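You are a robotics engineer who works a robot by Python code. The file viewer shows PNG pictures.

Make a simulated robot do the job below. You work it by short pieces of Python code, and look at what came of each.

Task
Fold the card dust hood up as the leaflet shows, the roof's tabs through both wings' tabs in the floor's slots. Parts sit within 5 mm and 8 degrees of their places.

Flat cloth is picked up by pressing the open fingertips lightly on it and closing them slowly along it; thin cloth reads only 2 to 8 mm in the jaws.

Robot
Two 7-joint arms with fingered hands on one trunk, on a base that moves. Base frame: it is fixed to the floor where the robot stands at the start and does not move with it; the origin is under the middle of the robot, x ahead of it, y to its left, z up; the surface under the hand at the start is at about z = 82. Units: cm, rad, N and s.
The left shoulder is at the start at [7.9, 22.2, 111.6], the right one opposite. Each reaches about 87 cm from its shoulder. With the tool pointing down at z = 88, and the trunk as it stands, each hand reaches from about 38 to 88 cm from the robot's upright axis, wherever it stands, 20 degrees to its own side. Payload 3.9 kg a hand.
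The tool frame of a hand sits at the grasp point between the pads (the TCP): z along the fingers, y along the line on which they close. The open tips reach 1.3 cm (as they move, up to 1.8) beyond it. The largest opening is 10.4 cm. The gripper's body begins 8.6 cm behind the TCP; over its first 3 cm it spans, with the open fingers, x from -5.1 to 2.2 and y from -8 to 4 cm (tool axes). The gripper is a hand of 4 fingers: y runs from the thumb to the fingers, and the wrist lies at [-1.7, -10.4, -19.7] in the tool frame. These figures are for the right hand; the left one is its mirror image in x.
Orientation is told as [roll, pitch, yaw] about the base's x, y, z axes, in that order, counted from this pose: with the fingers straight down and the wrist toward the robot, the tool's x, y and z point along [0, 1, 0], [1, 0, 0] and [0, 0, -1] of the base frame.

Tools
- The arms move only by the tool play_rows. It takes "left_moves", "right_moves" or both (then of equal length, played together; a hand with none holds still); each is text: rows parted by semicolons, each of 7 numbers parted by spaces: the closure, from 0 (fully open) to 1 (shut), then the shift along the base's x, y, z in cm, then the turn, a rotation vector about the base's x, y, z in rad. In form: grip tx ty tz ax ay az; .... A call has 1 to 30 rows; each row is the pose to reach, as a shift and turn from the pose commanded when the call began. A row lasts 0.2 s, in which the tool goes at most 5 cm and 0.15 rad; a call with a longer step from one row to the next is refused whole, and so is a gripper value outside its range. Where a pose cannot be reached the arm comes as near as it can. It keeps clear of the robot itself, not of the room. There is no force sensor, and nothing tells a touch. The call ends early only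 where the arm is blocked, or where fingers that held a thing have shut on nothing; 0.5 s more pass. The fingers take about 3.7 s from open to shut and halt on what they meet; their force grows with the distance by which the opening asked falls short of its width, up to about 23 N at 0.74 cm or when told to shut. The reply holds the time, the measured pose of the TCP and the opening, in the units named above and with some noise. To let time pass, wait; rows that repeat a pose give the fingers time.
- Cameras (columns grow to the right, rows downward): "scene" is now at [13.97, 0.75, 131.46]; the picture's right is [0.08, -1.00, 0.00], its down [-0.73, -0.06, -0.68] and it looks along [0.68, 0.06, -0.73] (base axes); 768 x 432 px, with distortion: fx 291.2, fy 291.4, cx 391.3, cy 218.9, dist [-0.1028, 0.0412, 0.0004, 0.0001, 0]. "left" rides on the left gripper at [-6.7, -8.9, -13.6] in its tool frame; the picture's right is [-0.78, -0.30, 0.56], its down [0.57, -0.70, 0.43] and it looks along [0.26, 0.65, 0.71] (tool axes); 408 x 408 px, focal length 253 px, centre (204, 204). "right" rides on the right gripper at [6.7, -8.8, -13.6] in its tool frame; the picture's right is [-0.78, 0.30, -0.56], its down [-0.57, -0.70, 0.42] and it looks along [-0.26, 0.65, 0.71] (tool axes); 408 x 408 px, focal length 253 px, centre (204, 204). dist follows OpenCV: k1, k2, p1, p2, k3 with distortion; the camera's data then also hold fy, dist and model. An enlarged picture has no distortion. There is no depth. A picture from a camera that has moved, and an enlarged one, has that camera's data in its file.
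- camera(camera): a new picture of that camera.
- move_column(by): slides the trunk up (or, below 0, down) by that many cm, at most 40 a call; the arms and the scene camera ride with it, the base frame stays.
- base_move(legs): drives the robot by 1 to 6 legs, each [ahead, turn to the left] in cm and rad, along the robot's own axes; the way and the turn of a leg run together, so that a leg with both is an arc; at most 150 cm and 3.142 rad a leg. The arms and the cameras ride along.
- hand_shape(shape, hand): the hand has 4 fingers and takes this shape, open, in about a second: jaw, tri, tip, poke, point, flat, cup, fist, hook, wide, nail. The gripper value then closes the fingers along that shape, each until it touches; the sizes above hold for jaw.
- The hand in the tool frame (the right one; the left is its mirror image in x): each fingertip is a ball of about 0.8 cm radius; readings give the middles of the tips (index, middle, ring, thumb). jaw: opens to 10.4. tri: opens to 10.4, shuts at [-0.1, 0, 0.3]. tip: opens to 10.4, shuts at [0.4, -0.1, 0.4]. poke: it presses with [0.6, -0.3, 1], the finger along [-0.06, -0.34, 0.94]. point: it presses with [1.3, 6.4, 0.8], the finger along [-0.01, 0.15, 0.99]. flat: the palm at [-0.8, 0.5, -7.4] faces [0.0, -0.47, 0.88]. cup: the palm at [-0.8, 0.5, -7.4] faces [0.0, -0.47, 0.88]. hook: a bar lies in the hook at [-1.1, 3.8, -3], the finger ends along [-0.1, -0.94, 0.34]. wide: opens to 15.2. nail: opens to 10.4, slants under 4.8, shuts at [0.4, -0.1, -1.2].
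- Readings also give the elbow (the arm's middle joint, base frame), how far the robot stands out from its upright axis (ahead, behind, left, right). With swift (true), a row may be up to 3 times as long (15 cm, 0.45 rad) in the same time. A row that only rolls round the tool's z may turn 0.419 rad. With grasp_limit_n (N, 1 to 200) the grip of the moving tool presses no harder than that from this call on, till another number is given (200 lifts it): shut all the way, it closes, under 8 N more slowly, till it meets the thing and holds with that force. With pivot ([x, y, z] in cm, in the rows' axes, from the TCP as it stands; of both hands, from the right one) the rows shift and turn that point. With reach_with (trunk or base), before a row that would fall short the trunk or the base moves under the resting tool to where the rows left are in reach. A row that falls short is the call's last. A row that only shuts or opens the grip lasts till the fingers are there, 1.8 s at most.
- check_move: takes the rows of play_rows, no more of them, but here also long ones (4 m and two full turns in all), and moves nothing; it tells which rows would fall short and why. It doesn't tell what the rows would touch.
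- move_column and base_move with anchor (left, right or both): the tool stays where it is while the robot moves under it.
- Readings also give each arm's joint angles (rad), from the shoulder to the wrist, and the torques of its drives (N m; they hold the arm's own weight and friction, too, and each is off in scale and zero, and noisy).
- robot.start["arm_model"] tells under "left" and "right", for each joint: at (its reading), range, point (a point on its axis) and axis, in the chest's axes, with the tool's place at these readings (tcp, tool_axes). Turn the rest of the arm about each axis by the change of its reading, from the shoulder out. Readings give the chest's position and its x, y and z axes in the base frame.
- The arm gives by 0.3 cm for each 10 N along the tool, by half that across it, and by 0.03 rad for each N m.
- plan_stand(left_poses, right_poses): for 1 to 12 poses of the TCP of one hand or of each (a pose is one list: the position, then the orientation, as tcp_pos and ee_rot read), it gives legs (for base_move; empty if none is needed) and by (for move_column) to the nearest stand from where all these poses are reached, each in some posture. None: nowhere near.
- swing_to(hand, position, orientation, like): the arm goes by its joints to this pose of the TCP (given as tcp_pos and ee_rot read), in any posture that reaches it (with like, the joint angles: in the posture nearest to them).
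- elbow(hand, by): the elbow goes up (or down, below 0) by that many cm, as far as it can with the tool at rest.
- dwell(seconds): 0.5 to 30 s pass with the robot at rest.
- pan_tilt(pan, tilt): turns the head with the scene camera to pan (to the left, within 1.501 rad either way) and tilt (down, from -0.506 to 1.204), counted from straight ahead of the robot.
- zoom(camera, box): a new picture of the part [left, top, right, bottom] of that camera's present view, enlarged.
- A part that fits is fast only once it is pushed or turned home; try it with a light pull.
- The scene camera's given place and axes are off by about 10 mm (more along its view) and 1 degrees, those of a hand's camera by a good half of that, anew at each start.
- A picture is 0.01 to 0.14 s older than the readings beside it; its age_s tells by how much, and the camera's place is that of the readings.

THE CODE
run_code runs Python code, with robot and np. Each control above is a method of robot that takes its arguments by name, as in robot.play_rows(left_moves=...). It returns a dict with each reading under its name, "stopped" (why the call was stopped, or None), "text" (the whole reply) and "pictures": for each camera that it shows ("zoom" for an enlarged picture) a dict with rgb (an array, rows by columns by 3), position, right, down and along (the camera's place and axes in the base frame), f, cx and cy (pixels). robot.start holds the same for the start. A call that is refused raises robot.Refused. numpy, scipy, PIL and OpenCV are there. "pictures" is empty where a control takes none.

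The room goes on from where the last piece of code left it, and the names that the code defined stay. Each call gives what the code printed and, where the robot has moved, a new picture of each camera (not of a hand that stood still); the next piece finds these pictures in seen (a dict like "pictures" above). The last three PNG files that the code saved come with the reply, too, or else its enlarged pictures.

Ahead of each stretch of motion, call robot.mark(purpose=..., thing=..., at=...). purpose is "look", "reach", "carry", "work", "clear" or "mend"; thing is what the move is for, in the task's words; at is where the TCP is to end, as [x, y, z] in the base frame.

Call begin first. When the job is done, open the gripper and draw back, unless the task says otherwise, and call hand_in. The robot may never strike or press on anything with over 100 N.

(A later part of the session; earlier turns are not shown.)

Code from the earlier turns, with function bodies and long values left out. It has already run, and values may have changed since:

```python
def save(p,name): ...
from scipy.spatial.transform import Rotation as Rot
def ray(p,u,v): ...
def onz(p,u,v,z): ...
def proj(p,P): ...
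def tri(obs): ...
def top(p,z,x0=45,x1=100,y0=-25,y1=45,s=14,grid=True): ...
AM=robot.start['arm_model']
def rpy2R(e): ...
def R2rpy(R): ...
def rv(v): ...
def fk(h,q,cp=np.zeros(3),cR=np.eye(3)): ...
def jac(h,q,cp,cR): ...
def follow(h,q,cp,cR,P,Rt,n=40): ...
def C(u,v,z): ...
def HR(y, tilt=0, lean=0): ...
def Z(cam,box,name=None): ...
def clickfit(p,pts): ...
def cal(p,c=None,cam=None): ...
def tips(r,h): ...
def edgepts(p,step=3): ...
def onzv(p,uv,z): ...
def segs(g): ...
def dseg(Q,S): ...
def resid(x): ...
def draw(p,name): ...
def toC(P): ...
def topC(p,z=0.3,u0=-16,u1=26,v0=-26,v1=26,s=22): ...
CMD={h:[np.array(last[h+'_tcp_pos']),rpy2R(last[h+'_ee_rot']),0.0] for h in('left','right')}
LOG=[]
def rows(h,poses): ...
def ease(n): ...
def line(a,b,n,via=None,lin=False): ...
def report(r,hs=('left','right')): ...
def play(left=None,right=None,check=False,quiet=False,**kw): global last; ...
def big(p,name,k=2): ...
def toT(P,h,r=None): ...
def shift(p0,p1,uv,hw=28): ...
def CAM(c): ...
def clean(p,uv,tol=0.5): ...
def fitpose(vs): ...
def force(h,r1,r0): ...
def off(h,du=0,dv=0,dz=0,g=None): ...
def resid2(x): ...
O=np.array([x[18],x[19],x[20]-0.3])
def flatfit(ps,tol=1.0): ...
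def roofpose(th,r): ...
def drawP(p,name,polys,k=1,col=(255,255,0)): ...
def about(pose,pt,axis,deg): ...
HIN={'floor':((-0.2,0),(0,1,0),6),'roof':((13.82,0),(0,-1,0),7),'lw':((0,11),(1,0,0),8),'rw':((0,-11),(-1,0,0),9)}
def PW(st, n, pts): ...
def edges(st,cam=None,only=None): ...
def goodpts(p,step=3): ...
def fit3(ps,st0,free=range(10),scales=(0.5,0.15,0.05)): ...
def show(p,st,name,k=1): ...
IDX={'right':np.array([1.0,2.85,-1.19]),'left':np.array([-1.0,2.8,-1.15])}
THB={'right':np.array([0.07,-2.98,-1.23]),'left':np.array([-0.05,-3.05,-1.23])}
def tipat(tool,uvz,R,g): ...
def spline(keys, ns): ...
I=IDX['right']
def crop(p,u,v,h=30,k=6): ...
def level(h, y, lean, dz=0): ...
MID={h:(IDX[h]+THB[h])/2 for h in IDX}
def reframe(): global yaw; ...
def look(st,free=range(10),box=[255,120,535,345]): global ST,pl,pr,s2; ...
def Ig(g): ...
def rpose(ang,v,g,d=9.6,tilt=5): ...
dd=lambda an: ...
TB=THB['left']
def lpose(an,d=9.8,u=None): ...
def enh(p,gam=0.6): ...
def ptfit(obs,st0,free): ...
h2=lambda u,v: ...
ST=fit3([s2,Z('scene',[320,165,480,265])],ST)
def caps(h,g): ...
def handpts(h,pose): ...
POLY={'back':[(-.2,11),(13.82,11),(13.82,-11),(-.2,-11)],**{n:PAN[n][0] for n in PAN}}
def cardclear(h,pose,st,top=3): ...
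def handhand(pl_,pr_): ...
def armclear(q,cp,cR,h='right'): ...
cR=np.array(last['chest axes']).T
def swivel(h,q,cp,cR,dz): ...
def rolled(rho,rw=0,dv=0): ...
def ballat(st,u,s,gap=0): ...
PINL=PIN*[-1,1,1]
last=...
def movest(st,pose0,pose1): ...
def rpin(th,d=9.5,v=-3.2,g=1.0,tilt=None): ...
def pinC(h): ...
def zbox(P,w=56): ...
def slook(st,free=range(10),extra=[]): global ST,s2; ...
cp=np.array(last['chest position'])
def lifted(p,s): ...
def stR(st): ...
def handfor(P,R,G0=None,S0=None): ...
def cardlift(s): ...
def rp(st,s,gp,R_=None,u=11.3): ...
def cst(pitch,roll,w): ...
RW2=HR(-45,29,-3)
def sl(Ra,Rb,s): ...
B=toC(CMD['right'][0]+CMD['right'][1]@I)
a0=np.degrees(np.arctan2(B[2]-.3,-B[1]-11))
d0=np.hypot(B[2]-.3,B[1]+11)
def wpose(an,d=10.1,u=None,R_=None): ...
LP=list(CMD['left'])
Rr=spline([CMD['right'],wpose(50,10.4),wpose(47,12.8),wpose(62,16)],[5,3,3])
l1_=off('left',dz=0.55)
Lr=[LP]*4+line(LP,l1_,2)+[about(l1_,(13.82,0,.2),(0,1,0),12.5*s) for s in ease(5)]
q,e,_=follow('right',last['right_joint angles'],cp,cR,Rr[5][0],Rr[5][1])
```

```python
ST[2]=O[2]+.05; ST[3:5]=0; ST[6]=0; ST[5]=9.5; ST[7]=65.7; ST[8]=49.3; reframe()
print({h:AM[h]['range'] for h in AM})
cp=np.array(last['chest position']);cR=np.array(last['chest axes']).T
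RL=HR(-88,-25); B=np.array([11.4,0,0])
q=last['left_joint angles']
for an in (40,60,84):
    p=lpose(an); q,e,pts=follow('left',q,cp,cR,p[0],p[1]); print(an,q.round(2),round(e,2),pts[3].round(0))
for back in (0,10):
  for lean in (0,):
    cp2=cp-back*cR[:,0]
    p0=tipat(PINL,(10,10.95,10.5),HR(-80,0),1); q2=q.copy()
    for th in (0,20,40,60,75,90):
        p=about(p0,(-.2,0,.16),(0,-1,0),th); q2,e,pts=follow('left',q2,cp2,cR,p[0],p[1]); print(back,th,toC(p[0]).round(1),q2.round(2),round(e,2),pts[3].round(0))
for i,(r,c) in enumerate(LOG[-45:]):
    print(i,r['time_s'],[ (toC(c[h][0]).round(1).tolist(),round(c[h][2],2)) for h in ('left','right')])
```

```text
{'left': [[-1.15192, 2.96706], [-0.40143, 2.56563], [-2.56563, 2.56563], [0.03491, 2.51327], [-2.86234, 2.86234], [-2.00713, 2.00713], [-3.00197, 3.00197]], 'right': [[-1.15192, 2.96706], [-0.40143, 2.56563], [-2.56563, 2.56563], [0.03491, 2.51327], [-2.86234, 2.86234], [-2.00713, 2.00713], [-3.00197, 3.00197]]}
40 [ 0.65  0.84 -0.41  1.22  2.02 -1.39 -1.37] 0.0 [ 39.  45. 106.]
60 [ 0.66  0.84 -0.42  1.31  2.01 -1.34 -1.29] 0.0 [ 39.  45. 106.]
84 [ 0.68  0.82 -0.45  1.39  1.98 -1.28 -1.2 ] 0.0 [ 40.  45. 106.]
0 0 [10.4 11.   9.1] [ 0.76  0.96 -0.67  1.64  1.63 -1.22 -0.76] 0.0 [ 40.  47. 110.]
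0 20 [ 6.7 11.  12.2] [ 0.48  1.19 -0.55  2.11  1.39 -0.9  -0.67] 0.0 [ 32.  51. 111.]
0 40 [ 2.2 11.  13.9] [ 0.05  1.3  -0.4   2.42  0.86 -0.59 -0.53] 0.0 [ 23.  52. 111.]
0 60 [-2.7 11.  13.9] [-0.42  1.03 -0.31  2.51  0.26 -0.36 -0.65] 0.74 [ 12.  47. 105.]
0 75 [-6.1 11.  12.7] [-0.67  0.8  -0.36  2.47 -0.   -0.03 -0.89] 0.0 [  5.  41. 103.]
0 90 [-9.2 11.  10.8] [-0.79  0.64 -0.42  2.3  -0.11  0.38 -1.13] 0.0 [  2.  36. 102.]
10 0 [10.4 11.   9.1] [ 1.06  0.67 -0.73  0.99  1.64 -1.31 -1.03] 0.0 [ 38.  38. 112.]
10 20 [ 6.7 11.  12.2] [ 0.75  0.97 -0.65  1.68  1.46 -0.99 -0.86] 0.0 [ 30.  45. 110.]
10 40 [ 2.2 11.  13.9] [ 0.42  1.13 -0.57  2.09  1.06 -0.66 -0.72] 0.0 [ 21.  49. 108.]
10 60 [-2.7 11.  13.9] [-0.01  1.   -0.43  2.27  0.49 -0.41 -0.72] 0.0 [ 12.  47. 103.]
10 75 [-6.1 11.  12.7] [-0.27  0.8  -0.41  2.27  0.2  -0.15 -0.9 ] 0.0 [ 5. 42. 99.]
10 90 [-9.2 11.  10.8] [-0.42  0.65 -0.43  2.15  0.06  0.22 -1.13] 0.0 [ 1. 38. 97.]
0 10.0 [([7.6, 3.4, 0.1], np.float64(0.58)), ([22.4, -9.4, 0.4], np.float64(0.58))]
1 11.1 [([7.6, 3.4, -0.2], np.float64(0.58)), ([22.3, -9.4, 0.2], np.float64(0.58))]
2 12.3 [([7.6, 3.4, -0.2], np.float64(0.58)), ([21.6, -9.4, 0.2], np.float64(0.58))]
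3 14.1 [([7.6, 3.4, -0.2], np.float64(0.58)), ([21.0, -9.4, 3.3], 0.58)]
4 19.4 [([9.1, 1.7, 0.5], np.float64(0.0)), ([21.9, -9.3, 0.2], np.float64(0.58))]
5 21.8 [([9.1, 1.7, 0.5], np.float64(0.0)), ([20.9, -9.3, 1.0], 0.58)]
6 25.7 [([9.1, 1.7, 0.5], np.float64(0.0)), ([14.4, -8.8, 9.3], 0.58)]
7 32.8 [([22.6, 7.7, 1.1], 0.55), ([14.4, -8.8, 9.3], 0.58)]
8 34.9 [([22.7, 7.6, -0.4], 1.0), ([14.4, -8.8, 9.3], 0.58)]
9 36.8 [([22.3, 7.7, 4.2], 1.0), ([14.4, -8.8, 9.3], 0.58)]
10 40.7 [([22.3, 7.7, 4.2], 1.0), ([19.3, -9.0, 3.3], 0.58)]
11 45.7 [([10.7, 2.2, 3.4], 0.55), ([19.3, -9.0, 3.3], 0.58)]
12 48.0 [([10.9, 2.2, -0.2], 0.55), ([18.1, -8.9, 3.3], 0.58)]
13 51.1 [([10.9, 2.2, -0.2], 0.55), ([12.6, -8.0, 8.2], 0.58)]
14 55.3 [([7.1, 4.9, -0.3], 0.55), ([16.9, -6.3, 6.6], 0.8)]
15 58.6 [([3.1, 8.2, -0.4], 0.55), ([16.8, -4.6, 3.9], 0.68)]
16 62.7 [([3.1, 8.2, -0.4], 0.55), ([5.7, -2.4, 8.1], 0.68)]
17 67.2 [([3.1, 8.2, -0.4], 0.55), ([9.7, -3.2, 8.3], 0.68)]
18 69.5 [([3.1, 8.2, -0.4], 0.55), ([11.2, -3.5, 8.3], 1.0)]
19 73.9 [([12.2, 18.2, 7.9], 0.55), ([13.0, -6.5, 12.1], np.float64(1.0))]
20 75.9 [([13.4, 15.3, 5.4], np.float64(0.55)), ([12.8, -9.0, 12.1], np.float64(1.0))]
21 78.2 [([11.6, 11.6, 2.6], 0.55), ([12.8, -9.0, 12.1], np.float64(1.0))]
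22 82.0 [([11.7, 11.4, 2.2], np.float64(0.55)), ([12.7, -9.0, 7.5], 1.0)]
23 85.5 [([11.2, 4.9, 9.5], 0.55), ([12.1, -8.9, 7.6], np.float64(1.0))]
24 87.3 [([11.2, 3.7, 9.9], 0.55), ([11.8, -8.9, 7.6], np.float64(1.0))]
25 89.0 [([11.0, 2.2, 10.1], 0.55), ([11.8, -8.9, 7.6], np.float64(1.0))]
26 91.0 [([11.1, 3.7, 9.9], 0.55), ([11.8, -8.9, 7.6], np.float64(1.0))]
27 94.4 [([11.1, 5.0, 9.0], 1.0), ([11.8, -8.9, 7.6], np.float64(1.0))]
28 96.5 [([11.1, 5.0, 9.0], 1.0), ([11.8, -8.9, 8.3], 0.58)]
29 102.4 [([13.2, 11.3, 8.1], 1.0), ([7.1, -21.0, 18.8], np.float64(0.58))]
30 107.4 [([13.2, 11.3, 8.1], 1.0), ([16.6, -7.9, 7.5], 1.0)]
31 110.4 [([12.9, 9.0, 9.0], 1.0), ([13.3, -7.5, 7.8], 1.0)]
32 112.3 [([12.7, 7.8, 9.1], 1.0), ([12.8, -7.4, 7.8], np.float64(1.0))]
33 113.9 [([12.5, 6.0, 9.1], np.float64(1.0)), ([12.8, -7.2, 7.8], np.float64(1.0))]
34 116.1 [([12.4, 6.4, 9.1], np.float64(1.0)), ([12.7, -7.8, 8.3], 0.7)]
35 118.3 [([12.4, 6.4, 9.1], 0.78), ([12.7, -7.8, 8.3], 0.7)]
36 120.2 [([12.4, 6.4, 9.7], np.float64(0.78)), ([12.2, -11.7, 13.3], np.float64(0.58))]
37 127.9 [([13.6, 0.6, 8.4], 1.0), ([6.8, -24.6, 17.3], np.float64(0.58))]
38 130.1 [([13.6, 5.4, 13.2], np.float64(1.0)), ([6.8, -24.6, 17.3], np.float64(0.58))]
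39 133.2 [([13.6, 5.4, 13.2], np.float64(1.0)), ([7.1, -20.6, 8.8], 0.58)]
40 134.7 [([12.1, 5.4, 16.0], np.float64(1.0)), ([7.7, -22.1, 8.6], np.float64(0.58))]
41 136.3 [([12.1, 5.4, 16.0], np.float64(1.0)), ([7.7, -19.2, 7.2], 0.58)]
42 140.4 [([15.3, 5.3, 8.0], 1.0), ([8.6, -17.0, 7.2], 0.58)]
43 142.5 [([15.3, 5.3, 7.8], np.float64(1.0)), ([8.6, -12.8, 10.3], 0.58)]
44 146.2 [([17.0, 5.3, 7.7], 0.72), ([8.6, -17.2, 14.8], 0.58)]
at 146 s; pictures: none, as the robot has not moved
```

```python
th=65.7
l0=CMD['left']; l1=off('left',1.0,0.3,3.6); l1[2]=0.68
l2=tipat(TB,(11.4,20.2,12.5),HR(-80,-20),0.545); l3=tipat(TB,(11.4,20.2,7.3),RL,0.545)
Ls=spline([l0,l1,l2,l3],[4,19,6])
r0=CMD['right']; r1=rpin(th,13.0,-5.5,0.75,15); r2=rpin(th,9.55,-5.5,0.78,15)
rmid=[C(12.5,-11,14.5),sl(r0[1],r1[1],0.55),0.66]
Rs=[r0]*6+spline([r0,rmid,r1,r2],[9,8,6])
prev=(l0,r0)
for i,(a,b) in enumerate(zip(Ls,Rs)):
    st_=[np.linalg.norm(Rot.from_matrix(x[1]@y[1].T).as_rotvec()).round(3) for x,y in zip((a,b),prev)]; prev=(a,b)
    print(i,st_,cardclear('left',a,ST,1),cardclear('right',b,ST,2),handhand(a,b))
play(Ls,Rs,check=True)
for an in (38,43,55,70,84): print(an,cardclear('left',lpose(an),np.r_[ST[:7],90,an+6,33],3), handhand(lpose(an),rpin(90,9.5,-5.5,1,0)))
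```

```text
0 [np.float64(0.0), np.float64(0.0)] [(0.66, 'mPmD', 'roof')] [(7.2, 'iPiD', 'rw'), (7.3, 'iDiT', 'rw')] (5.9, 'KK', 'KK')
1 [np.float64(0.0), np.float64(0.0)] [(1.3, 'iDiT', 'roof')] [(7.2, 'iPiD', 'rw'), (7.3, 'iDiT', 'rw')] (5.2, 'KK', 'KK')
2 [np.float64(0.0), np.float64(0.0)] [(2.2, 'iDiT', 'roof')] [(7.2, 'iPiD', 'rw'), (7.3, 'iDiT', 'rw')] (4.6, 'KK', 'KK')
3 [np.float64(0.0), np.float64(0.0)] [(2.76, 'iDiT', 'roof')] [(7.2, 'iPiD', 'rw'), (7.3, 'iDiT', 'rw')] (4.4, 'KK', 'KK')
4 [np.float64(0.012), np.float64(0.0)] [(2.84, 'iDiT', 'roof')] [(7.2, 'iPiD', 'rw'), (7.3, 'iDiT', 'rw')] (4.6, 'KK', 'KK')
5 [np.float64(0.034), np.float64(0.0)] [(2.87, 'iDiT', 'roof')] [(7.2, 'iPiD', 'rw'), (7.3, 'iDiT', 'rw')] (5.0, 'KK', 'KK')
6 [np.float64(0.054), np.float64(0.009)] [(2.85, 'iDiT', 'roof')] [(7.23, 'iPiD', 'rw'), (7.33, 'iDiT', 'rw')] (5.5, 'KK', 'KK')
7 [np.float64(0.072), np.float64(0.024)] [(2.82, 'iDiT', 'roof')] [(7.33, 'iPiD', 'rw'), (7.43, 'iDiT', 'rw')] (6.1, 'KK', 'KK')
8 [np.float64(0.087), np.float64(0.036)] [(2.78, 'iDiT', 'roof')] [(7.54, 'iPiD', 'rw'), (7.64, 'iDiT', 'rw')] (6.9, 'KK', 'KK')
9 [np.float64(0.099), np.float64(0.045)] [(2.76, 'iDiT', 'roof')] [(7.86, 'iPiD', 'rw'), (7.96, 'iDiT', 'rw')] (8.0, 'KK', 'KK')
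10 [np.float64(0.109), np.float64(0.051)] [(2.76, 'iDiT', 'roof')] [(7.29, 'iPiD', 'roof'), (7.39, 'iDiT', 'roof')] (9.3, 'KK', 'KK')
11 [np.float64(0.117), np.float64(0.054)] [(2.83, 'iDiT', 'roof')] [(6.36, 'iPiD', 'roof'), (6.46, 'iDiT', 'roof')] (10.8, 'KK', 'KK')
12 [np.float64(0.123), np.float64(0.054)] [(3.01, 'iDiT', 'roof')] [(5.56, 'iPiD', 'roof'), (5.66, 'iDiT', 'roof')] (12.5, 'KK', 'KK')
13 [np.float64(0.126), np.float64(0.05)] [(3.31, 'iDiT', 'roof')] [(4.95, 'iPiD', 'roof'), (5.05, 'iDiT', 'roof')] (14.4, 'KK', 'KK')
14 [np.float64(0.126), np.float64(0.043)] [(3.71, 'iDiT', 'roof')] [(4.56, 'iPiD', 'roof'), (4.66, 'iDiT', 'roof')] (15.0, 'iMiP', 'KK')
15 [np.float64(0.125), np.float64(0.043)] [(3.75, 'tDtM', 'lw')] [(4.28, 'iPiD', 'roof'), (4.38, 'iDiT', 'roof')] (14.8, 'iMiP', 'KK')
16 [np.float64(0.12), np.float64(0.048)] [(3.54, 'tDtM', 'lw')] [(4.05, 'iPiD', 'roof'), (4.09, 'iDiT', 'roof')] (14.4, 'iMiP', 'KK')
17 [np.float64(0.114), np.float64(0.05)] [(3.45, 'tTtD', 'lw')] [(3.66, 'iDiT', 'roof'), (3.9, 'iPiD', 'roof')] (13.8, 'iMiP', 'KK')
18 [np.float64(0.105), np.float64(0.048)] [(3.35, 'tTtD', 'lw')] [(3.31, 'iDiT', 'roof'), (3.88, 'iPiD', 'roof')] (13.0, 'iMiP', 'KK')
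19 [np.float64(0.094), np.float64(0.044)] [(3.35, 'tTtD', 'lw')] [(3.12, 'iDiT', 'roof'), (3.96, 'iPiD', 'roof')] (12.3, 'iMiP', 'KK')
20 [np.float64(0.08), np.float64(0.035)] [(3.41, 'tTtD', 'lw')] [(3.03, 'iDiT', 'roof'), (3.47, 'tTtD', 'roof')] (11.8, 'iMiP', 'KK')
21 [np.float64(0.064), np.float64(0.024)] [(3.45, 'tTtD', 'lw')] [(2.7, 'tTtD', 'roof'), (2.96, 'iDiT', 'roof')] (11.4, 'iMiP', 'KK')
22 [np.float64(0.046), np.float64(0.009)] [(3.44, 'tTtD', 'lw')] [(2.1, 'tTtD', 'roof'), (2.78, 'iDiT', 'roof')] (11.2, 'iMiP', 'KK')
23 [np.float64(0.037), np.float64(0.0)] [(3.07, 'tTtD', 'lw')] [(1.57, 'tTtD', 'roof'), (2.38, 'iDiT', 'roof')] (11.1, 'iMiP', 'KK')
24 [np.float64(0.038), np.float64(0.0)] [(2.29, 'tTtD', 'lw')] [(1.06, 'tTtD', 'roof'), (1.86, 'iDiT', 'roof')] (11.3, 'iMiP', 'KK')
25 [np.float64(0.035), np.float64(0.0)] [(1.4, 'tTtD', 'lw')] [(0.79, 'tTtD', 'roof'), (1.38, 'mPmD', 'roof')] (11.7, 'iMiP', 'KK')
26 [np.float64(0.029), np.float64(0.0)] [(0.92, 'tTtD', 'lw')] [(0.69, 'mPmD', 'roof'), (0.74, 'mDmT', 'roof')] (12.0, 'iMiP', 'KK')
27 [np.float64(0.019), np.float64(0.0)] [(1.04, 'tTtD', 'lw')] [(0.19, 'mPmD', 'roof'), (0.24, 'mDmT', 'roof')] (12.3, 'iMiP', 'KK')
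28 [np.float64(0.007), np.float64(0.0)] [(1.02, 'mPmD', 'lw')] [(0.0, 'mPmD', 'roof'), (0.05, 'mDmT', 'roof')] (12.5, 'iMiP', 'KK')
every row is in reach
left fingertips at the last pose, as now bent (base frame): [[74.9, 30.8, 91.3], [76.1, 34.8, 93.4], [77.8, 35.8, 93.9], [74.9, 34.9, 89.5]]
right fingertips at the last pose, as now bent (base frame): [[88.1, 12.1, 89.7], [86.0, 10.0, 93.7], [85.8, 8.1, 94.7], [82.5, 11.2, 91.3]]
38 [(-0.14, 'tTtD', 'lw'), (1.12, 'tDtM', 'lw'), (1.16, 'tMtB', 'lw')] (11.5, 'iMiP', 'KK')
43 [(-0.15, 'tTtD', 'lw'), (1.25, 'tDtM', 'lw'), (1.27, 'tMtB', 'lw')] (10.7, 'iMiP', 'KK')
55 [(-0.16, 'tTtD', 'lw'), (1.4, 'mMmP', 'roof'), (1.49, 'mPmD', 'roof')] (8.8, 'iMiP', 'KK')
70 [(-0.16, 'tTtD', 'lw'), (1.48, 'mPmD', 'lw'), (1.53, 'mDmT', 'lw')] (6.7, 'iMiP', 'KK')
84 [(-0.16, 'tTtD', 'lw'), (1.51, 'mPmD', 'lw'), (1.56, 'mDmT', 'lw')] (5.3, 'iMiP', 'KK')
at 146 s; pictures: scene
```

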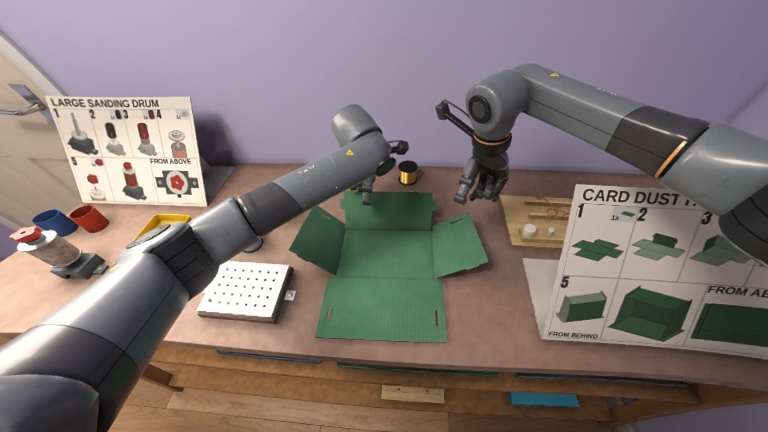

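```python
robot.mark(purpose='reach',thing='roof and left wing',at=Rs[-1][0].tolist())
play(Ls,Rs)
look(ST,box=[265,130,545,360])
```

```text
t 152.5 stopped None chest [18.74, 1.34, 119.48]
left tcpC [11.29 16.79  7.67] err [-0.26  0.06  0.12] rerr [ 0.05 -0.15 -0.09] w 4.71 g 0.545
   idxC [10.38 14.47 10.06] thC [11.21 20.23  7.52] tool [[-0.98, 3.09, -1.2], [1.08, -0.25, -4.62], [3.04, -0.62, -5.43], [0.03, -3.18, -1.32]]
   q [0.644, 0.834, -0.358, 1.206, 2.0, -1.44, -1.377] tau [16.12, 8.18, 7.05, 4.76, 0.61, 0.26, 0.28] elb [38.66, 45.0, 106.12]
right tcpC [17.32 -5.87  7.61] err [-0.01 -0.01  0.02] rerr [ 0.06  0.01 -0.2 ] w 2.23 g 0.78
   idxC [19.37 -5.35  8.24] thC [15.81 -5.48  9.39] tool [[0.88, 1.7, -1.11], [-1.1, -0.34, -4.58], [-3.01, -0.71, -5.36], [0.12, -1.96, -1.32]]
   q [1.386, 0.407, -1.269, 0.838, -1.962, 1.208, -2.244] tau [27.5, 5.06, 6.92, 1.61, 0.68, 0.0, 0.08] elb [58.97, -17.07, 116.72]
origin [-0.13  0.07  0.09] rpy [ 0.19 -0.13 -0.36] floor,roof,lw,rw [ 1.08 64.35 50.17 33.68] med 0.04
at 152 s; pictures: scene, right, left, a.png, b.png, c.png
```

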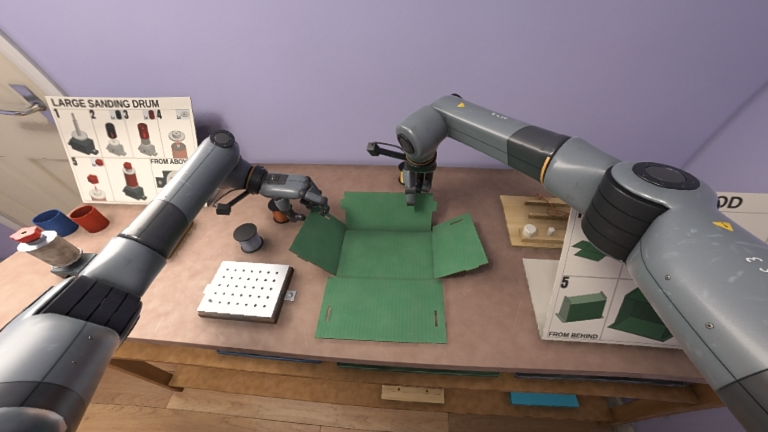

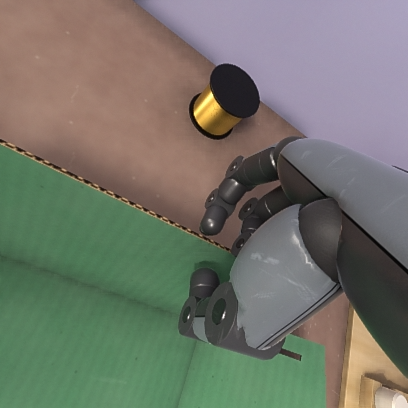

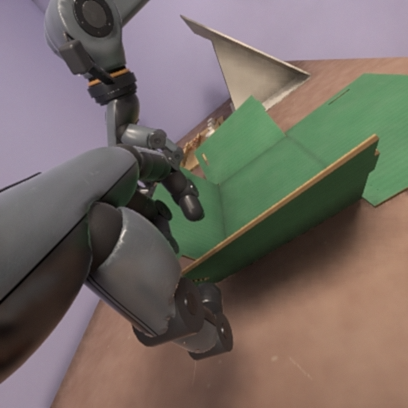

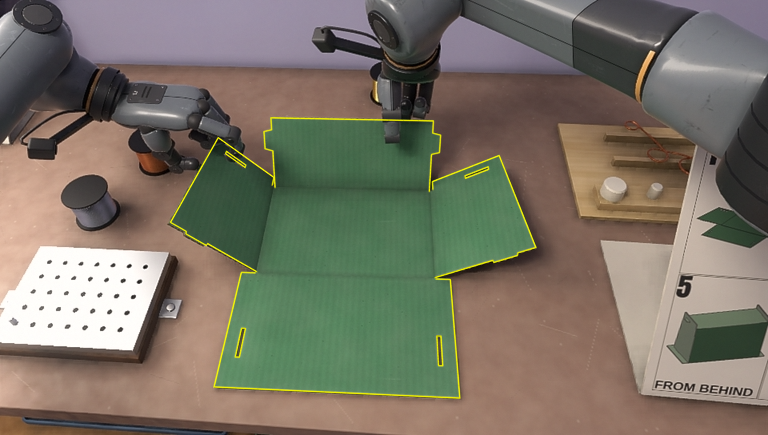

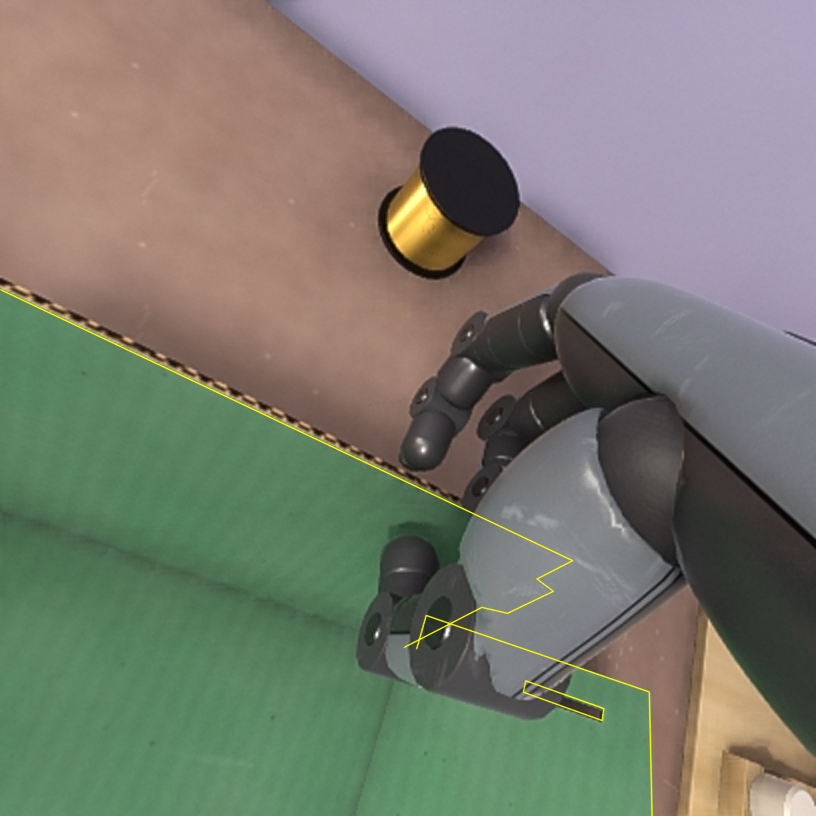

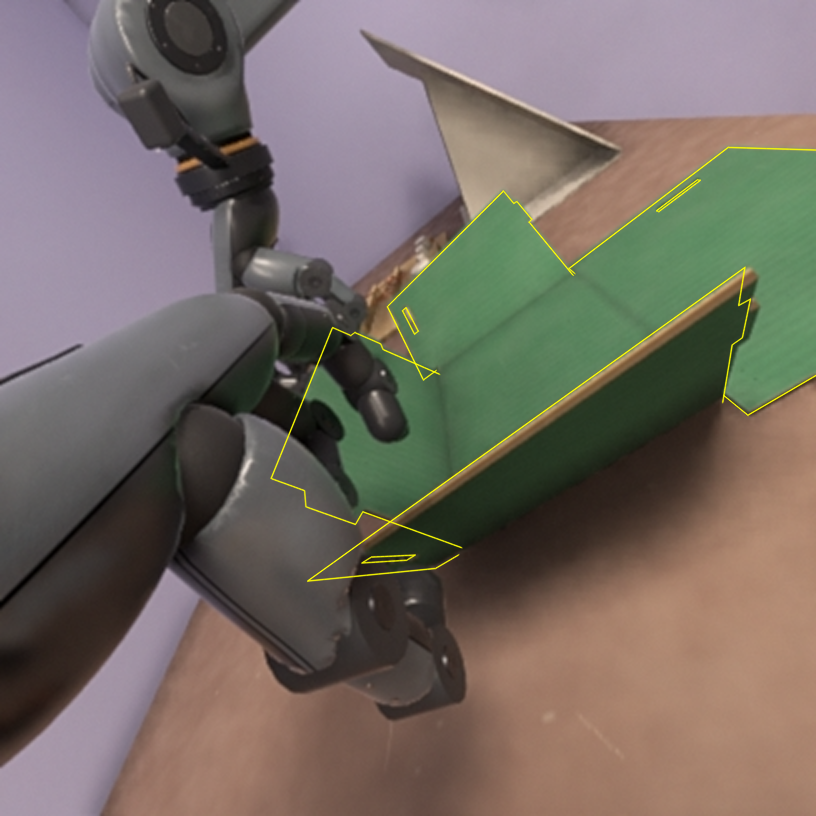

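```python
r_free=last
p0=rpin(65,9.55,-5.5,1,15)
Rs=[p0]+[rpin(65+16*s,9.55,-5.5,1,15-19*s) for s in ease(7)]
robot.mark(purpose='work',thing='roof',at=Rs[-1][0].tolist())
play(right=Rs,grasp_limit_n=20)
print(pinC('right'),force('right',last,r_free))
look(np.r_[ST[:7],82,ST[8:]],box=[265,130,545,360]); slook(ST)
```

```text
t 154.6 stopped None chest [18.61, 1.19, 119.28]
right tcpC [15.4  -5.83  8.4 ] err [0.06 0.11 0.12] rerr [ 0.18  0.45 -0.06] w 0.0 g 1
   idxC [15.75 -5.21  9.62] thC [14.2  -5.54  9.73] tool [[0.67, 0.32, -1.2], [-1.1, -0.28, -5.26], [-3.05, -0.72, -6.14], [0.08, -1.14, -1.41]]
   q [1.407, 0.576, -1.382, 1.314, -2.299, 1.175, -1.791] tau [25.19, 4.25, 7.53, 0.24, -0.18, 0.12, 0.06] elb [59.02, -21.63, 118.37]
[14.98 -5.37  9.68] [ 4.12  0.29 -3.6 ]
origin [-0.33 -0.19  0.09] rpy [ 0.17 -0.58  0.28] floor,roof,lw,rw [ 1.18 79.57 50.11 33.18] med 0.047
origin [-0.29 -0.19  0.01] rpy [-0.13  0.3   0.2 ] floor,roof,lw,rw [ 0.16 79.02 48.43 32.25] med 0.018
at 155 s; pictures: scene, right, a.png, c.png, b.png
```

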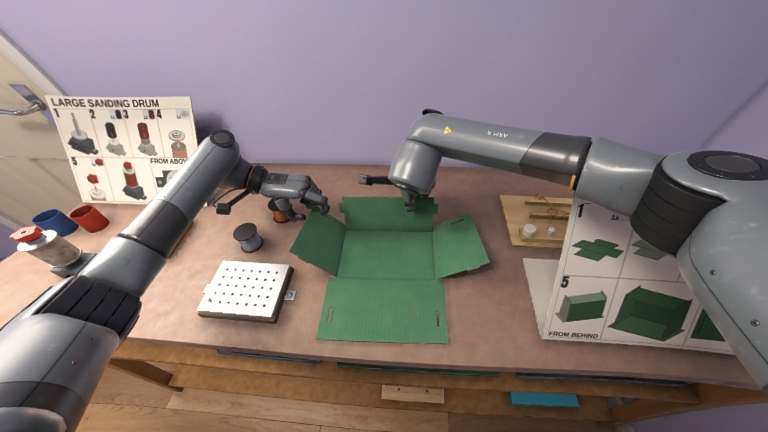

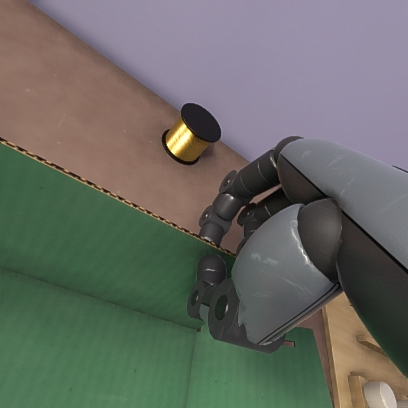

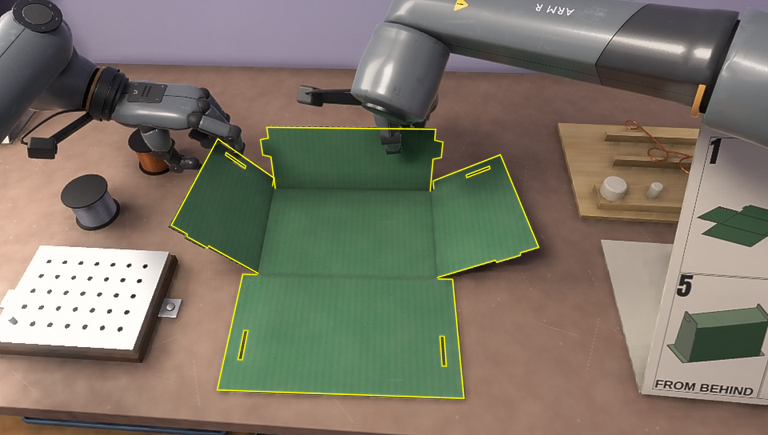

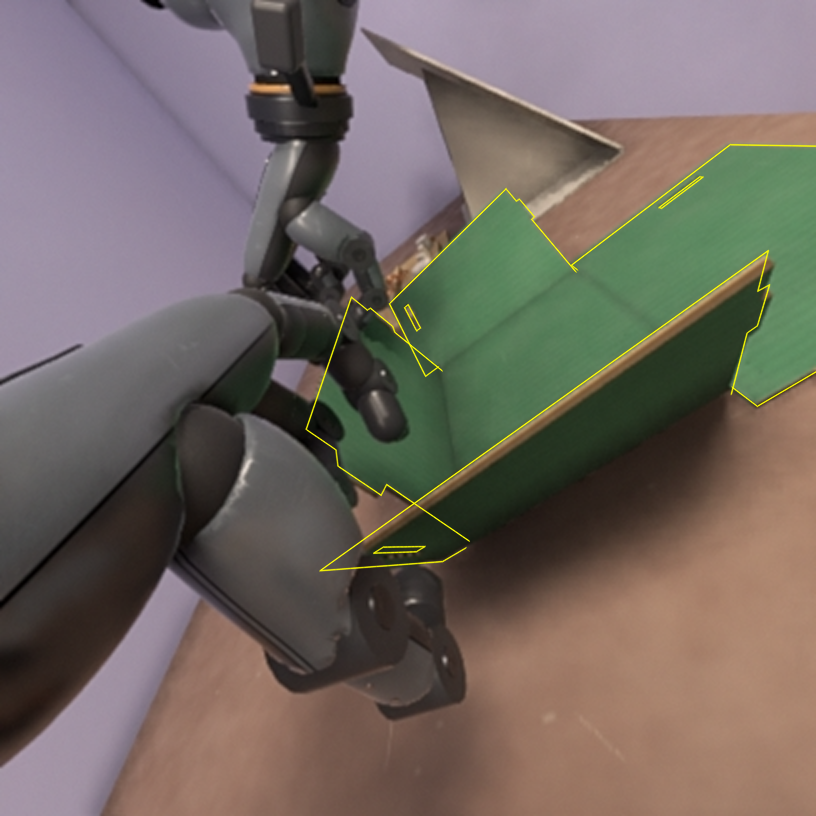

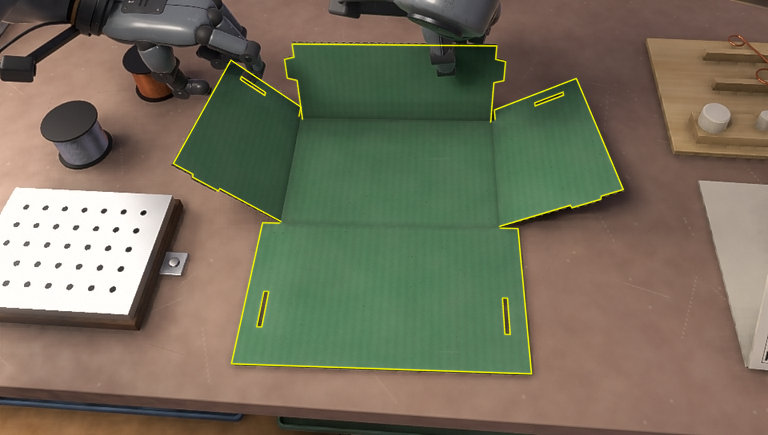

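```python
ST[2]=O[2]+.05; ST[3:5]=0; ST[6]=0; reframe()
r0=CMD['right']; ra=off('right',-0.1,0,-0.6); rb=off('right',-1.65,0,-0.5)
Rs=spline([r0,ra,rb],[3,5])
robot.mark(purpose='work',thing='roof',at=Rs[-1][0].tolist())
r1_=last
play(right=Rs)
print(pinC('right'),force('right',last,r1_))
look(np.r_[ST[:7],89,ST[8:]],box=[265,130,545,360]); slook(ST)
```

```text
t 156.6 stopped None chest [18.46, 1.09, 119.34]
right tcpC [13.92 -5.65  8.5 ] err [-0.03  0.15  0.72] rerr [ 0.46 -0.07 -0.04] w 0.07 g 1.0
   idxC [14.24 -5.02  9.78] thC [12.72 -5.46  9.87] tool [[0.69, 0.29, -1.26], [-1.13, -0.21, -5.78], [-2.99, -0.5, -6.41], [-0.02, -1.11, -1.45]]
   q [1.407, 0.604, -1.393, 1.393, -2.316, 1.199, -1.738] tau [18.24, 2.02, 4.6, 1.37, 1.1, 0.25, 0.03] elb [59.34, -22.39, 118.68]
[13.48 -5.24  9.82] [ -2.36   1.58 -10.06]
origin [-0.02 -0.01  0.07] rpy [-0.26  0.43 -0.13] floor,roof,lw,rw [ 0.13 88.94 48.77 33.51] med 0.033
origin [0.   0.01 0.01] rpy [-0.09  0.35  0.01] floor,roof,lw,rw [ 0.1  89.68 48.44 32.15] med 0.019
at 157 s; pictures: scene, right, a.png, c.png, b.png
```

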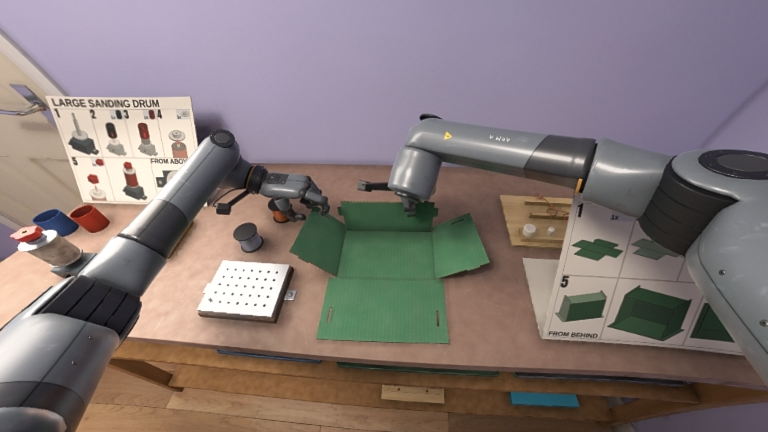

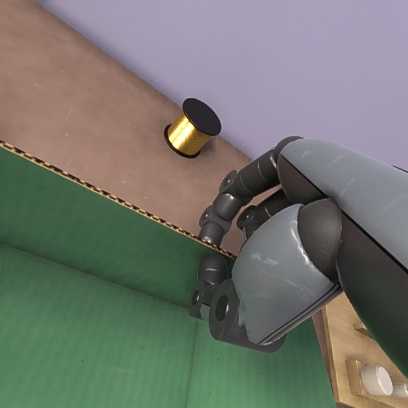

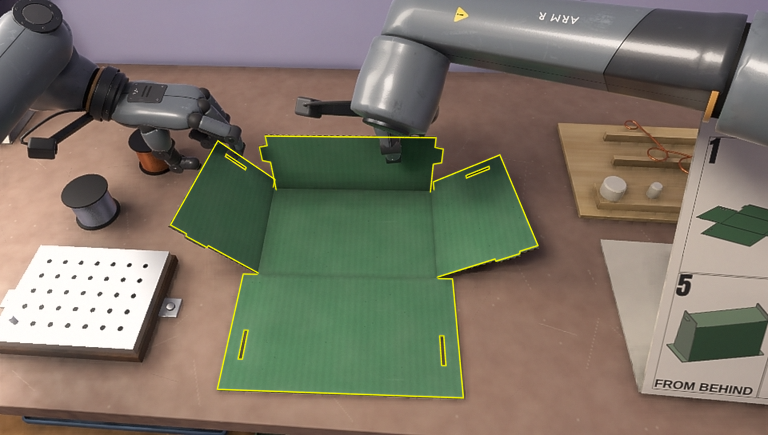

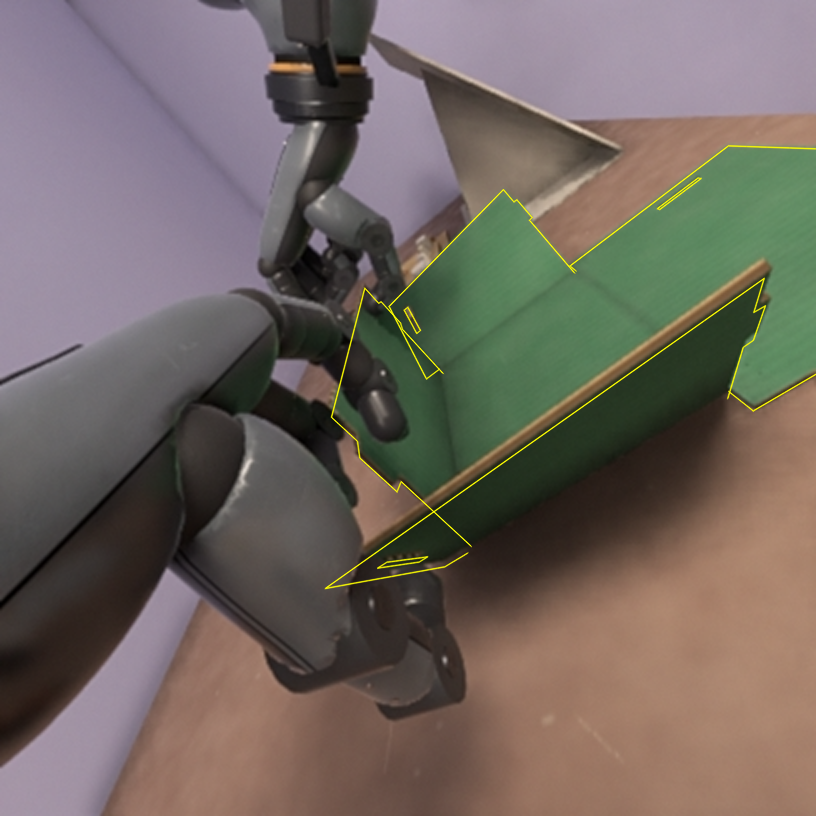

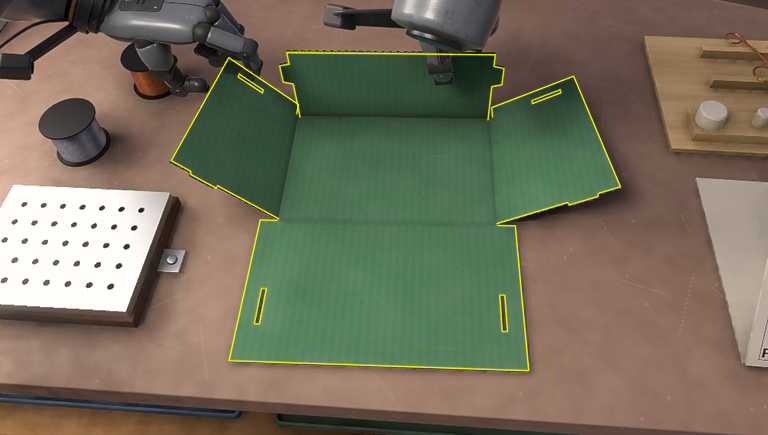

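```python
Ls=spline([CMD['left'],lpose(41),lpose(52),lpose(63),lpose(72)],[3,3,3,4])
Rs=line(CMD['right'],off('right',-0.17,0,-0.05),3)
robot.mark(purpose='work',thing='left wing',at=Ls[-1][0].tolist())
play(Ls,Rs)
look(np.r_[ST[:7],90.5,78,ST[9]],box=[265,130,545,360]); slook(ST)
Z('scene',zbox(C(13.8,12,7),64),'a.png')
```

```text
t 160.3 stopped None chest [18.47, 1.13, 119.36]
left tcpC [11.36 10.51  9.77] err [-0.18 -0.05 -0.  ] rerr [ 0.17 -0.18 -0.13] w 4.64 g 0.545
   idxC [10.44  8.19 12.15] thC [11.2  14.    9.57] tool [[-0.98, 3.09, -1.2], [1.08, -0.25, -4.62], [3.04, -0.62, -5.43], [-0.06, -3.25, -1.29]]
   q [0.646, 0.815, -0.401, 1.377, 1.963, -1.323, -1.227] tau [16.08, 6.6, 7.55, 4.32, 0.61, 0.46, 0.19] elb [39.21, 44.56, 105.43]
right tcpC [13.88 -5.79  8.46] err [0.09 0.   0.73] rerr [ 0.34 -0.07  0.07] w 0.03 g 1.0
   idxC [14.19 -5.16  9.74] thC [12.72 -5.66  9.82] tool [[0.69, 0.29, -1.26], [-1.13, -0.21, -5.78], [-3.06, -0.43, -6.43], [-0.06, -1.06, -1.44]]
   q [1.407, 0.606, -1.395, 1.398, -2.318, 1.201, -1.735] tau [17.3, 2.4, 4.43, 1.09, 0.95, 0.1, 0.03] elb [59.26, -22.25, 119.0]
origin [-0.05  0.01  0.09] rpy [-0.41  0.4  -0.21] floor,roof,lw,rw [ 0.35 90.05 79.58 33.31] med 0.035
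origin [-0.01  0.03  0.03] rpy [-0.1   0.35  0.05] floor,roof,lw,rw [ 0.07 90.58 78.92 31.86] med 0.019
at 160 s; pictures: scene, left, c.png, b.png, a.png
```

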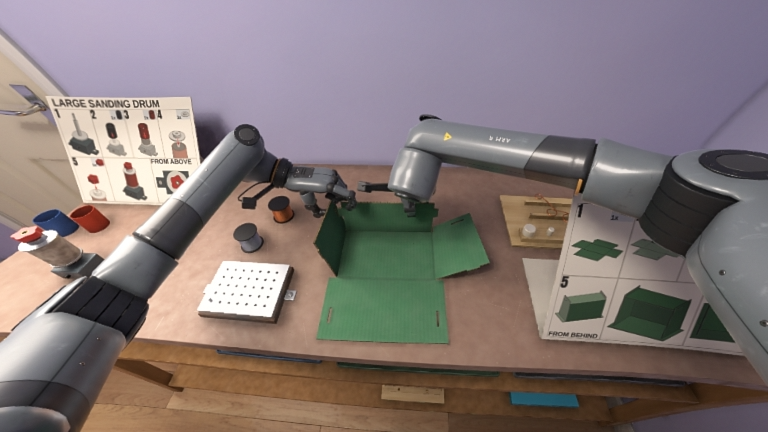

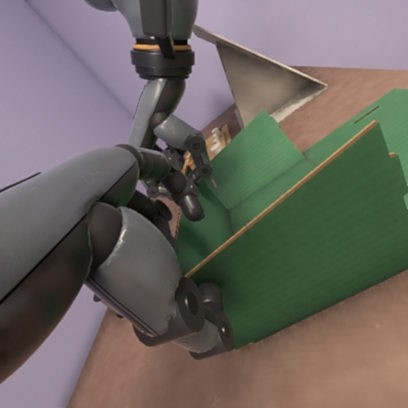

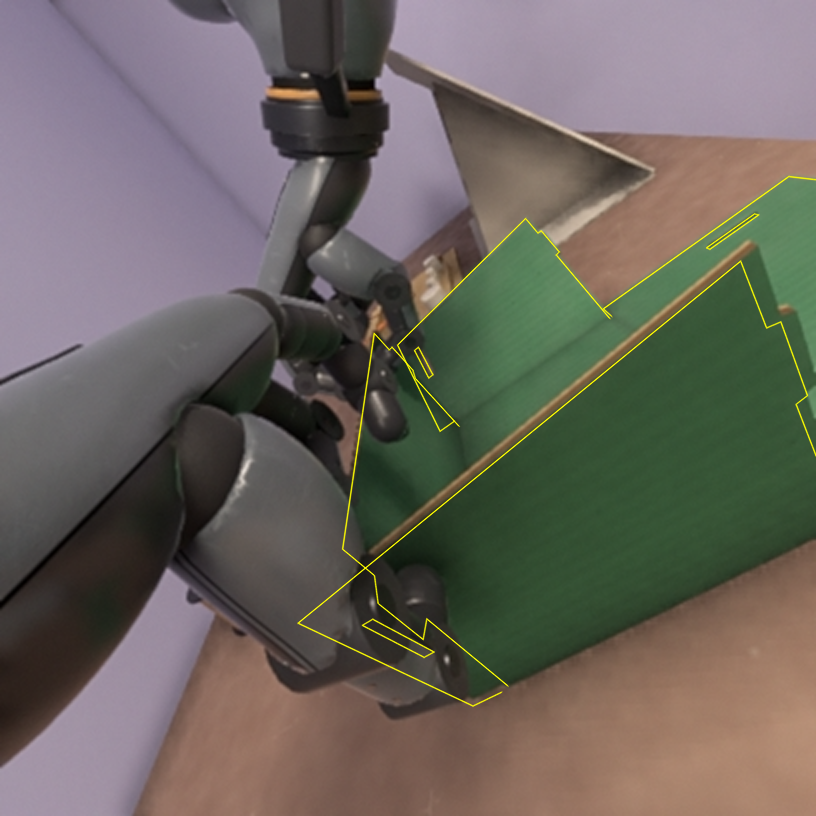

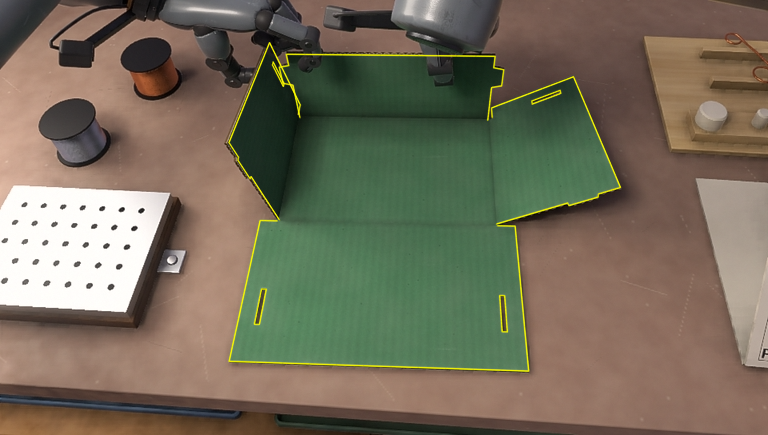

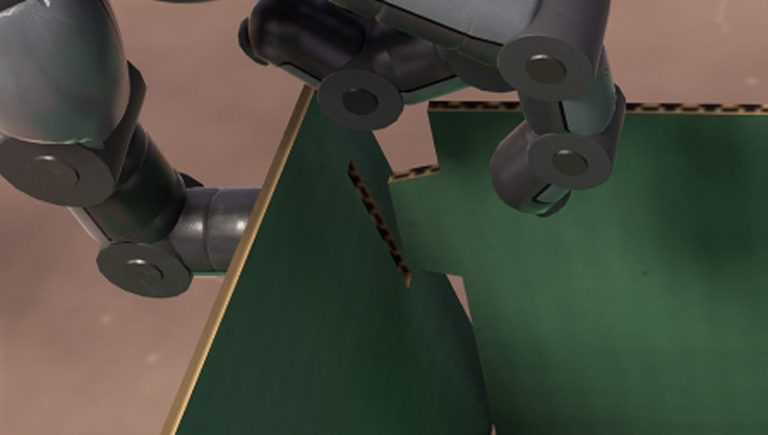

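```python
r72=last
Ls=[lpose(72+8.5*s) for s in ease(6)]
robot.mark(purpose='work',thing='left wing',at=Ls[-1][0].tolist())
play(Ls); print(force('left',last,r72))
slook(np.r_[ST[:8],86,ST[9]])
Z('scene',zbox(C(13.8,12,7),64),'a.png');
```

```text
t 162.0 stopped None chest [18.46, 1.14, 119.36]
left tcpC [11.41  9.07  9.99] err [-0.12 -0.08 -0.13] rerr [ 0.07 -0.25  0.13] w 4.62 g 0.545
   idxC [10.5   6.75 12.38] thC [11.22 12.46  9.86] tool [[-0.98, 3.09, -1.2], [1.08, -0.25, -4.62], [3.04, -0.62, -5.43], [-0.08, -3.13, -1.32]]
   q [0.654, 0.801, -0.414, 1.398, 1.948, -1.302, -1.197] tau [16.02, 6.35, 7.57, 5.04, 0.59, 0.55, 0.18] elb [39.39, 44.21, 105.51]
[ 0.2  -0.65 -0.04]
origin [-0.03  0.03  0.04] rpy [-0.14  0.35  0.05] floor,roof,lw,rw [ 0.16 90.58 88.55 31.82] med 0.015
at 162 s; pictures: scene, left, b.png, a.png
```

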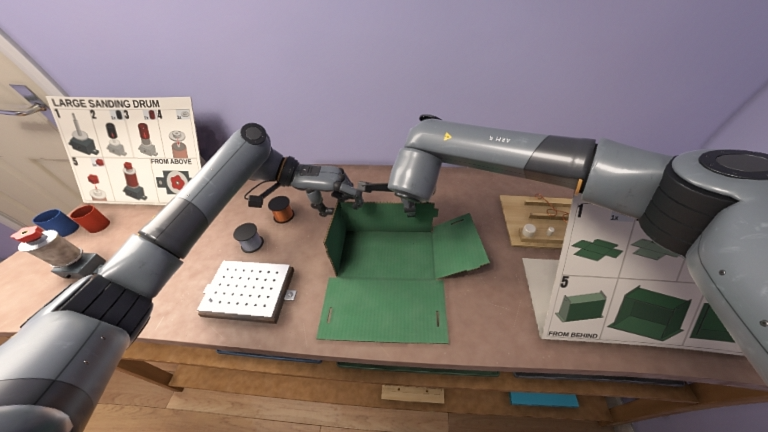

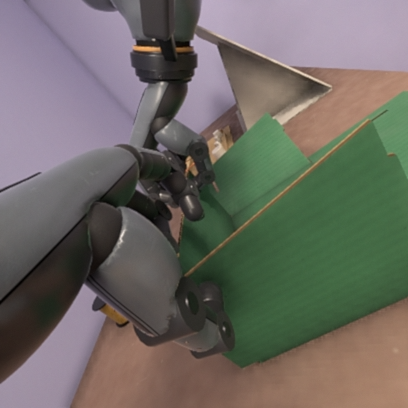

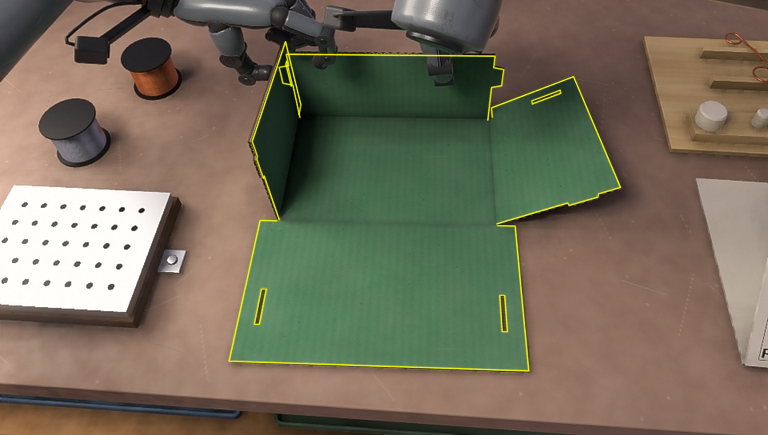

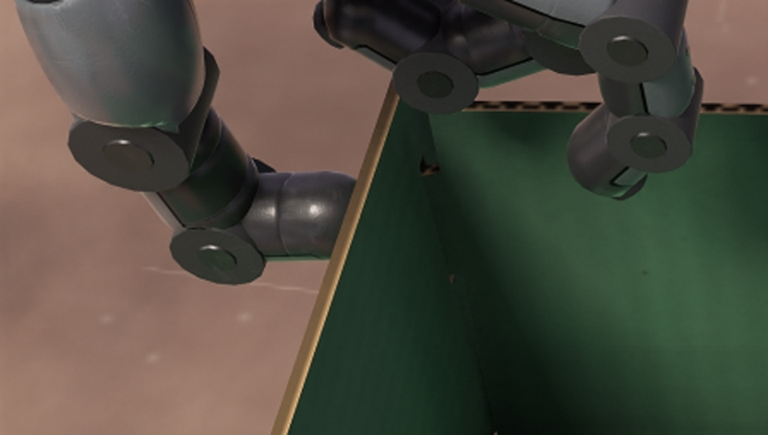

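```python
r80=last
Ls=[lpose(80.5+7.5*s) for s in ease(5)]
robot.mark(purpose='work',thing='left wing',at=Ls[-1][0].tolist())
play(Ls); print(force('left',last,r80),force('right',last,r80),pinC('right'))
slook(np.r_[ST[:8],91,ST[9]])
Z('scene',zbox(C(13.8,12,7),64),'a.png');
```

```text
t 163.5 stopped None chest [18.44, 1.27, 119.33]
left tcpC [11.44  8.35 10.38] err [-0.1   0.47  0.13] rerr [ 0.53 -0.21  0.21] w 4.79 g 0.545
   idxC [10.53  6.   12.75] thC [11.31 11.9  10.11] tool [[-0.98, 3.09, -1.2], [1.08, -0.25, -4.62], [3.04, -0.62, -5.43], [-0.01, -3.35, -1.23]]
   q [0.66, 0.794, -0.422, 1.417, 1.93, -1.286, -1.169] tau [18.32, 0.56, 6.17, 7.41, 2.07, 1.3, 0.26] elb [39.62, 44.03, 105.61]
[  1.29 -10.7   -0.85] [-1.07  3.35 -0.12] [13.63 -5.48  9.75]
origin [-0.04 -0.02  0.04] rpy [-0.11  0.35  0.14] floor,roof,lw,rw [ 0.19 90.57 91.04 31.87] med 0.014
at 163 s; pictures: scene, left, b.png, a.png
```

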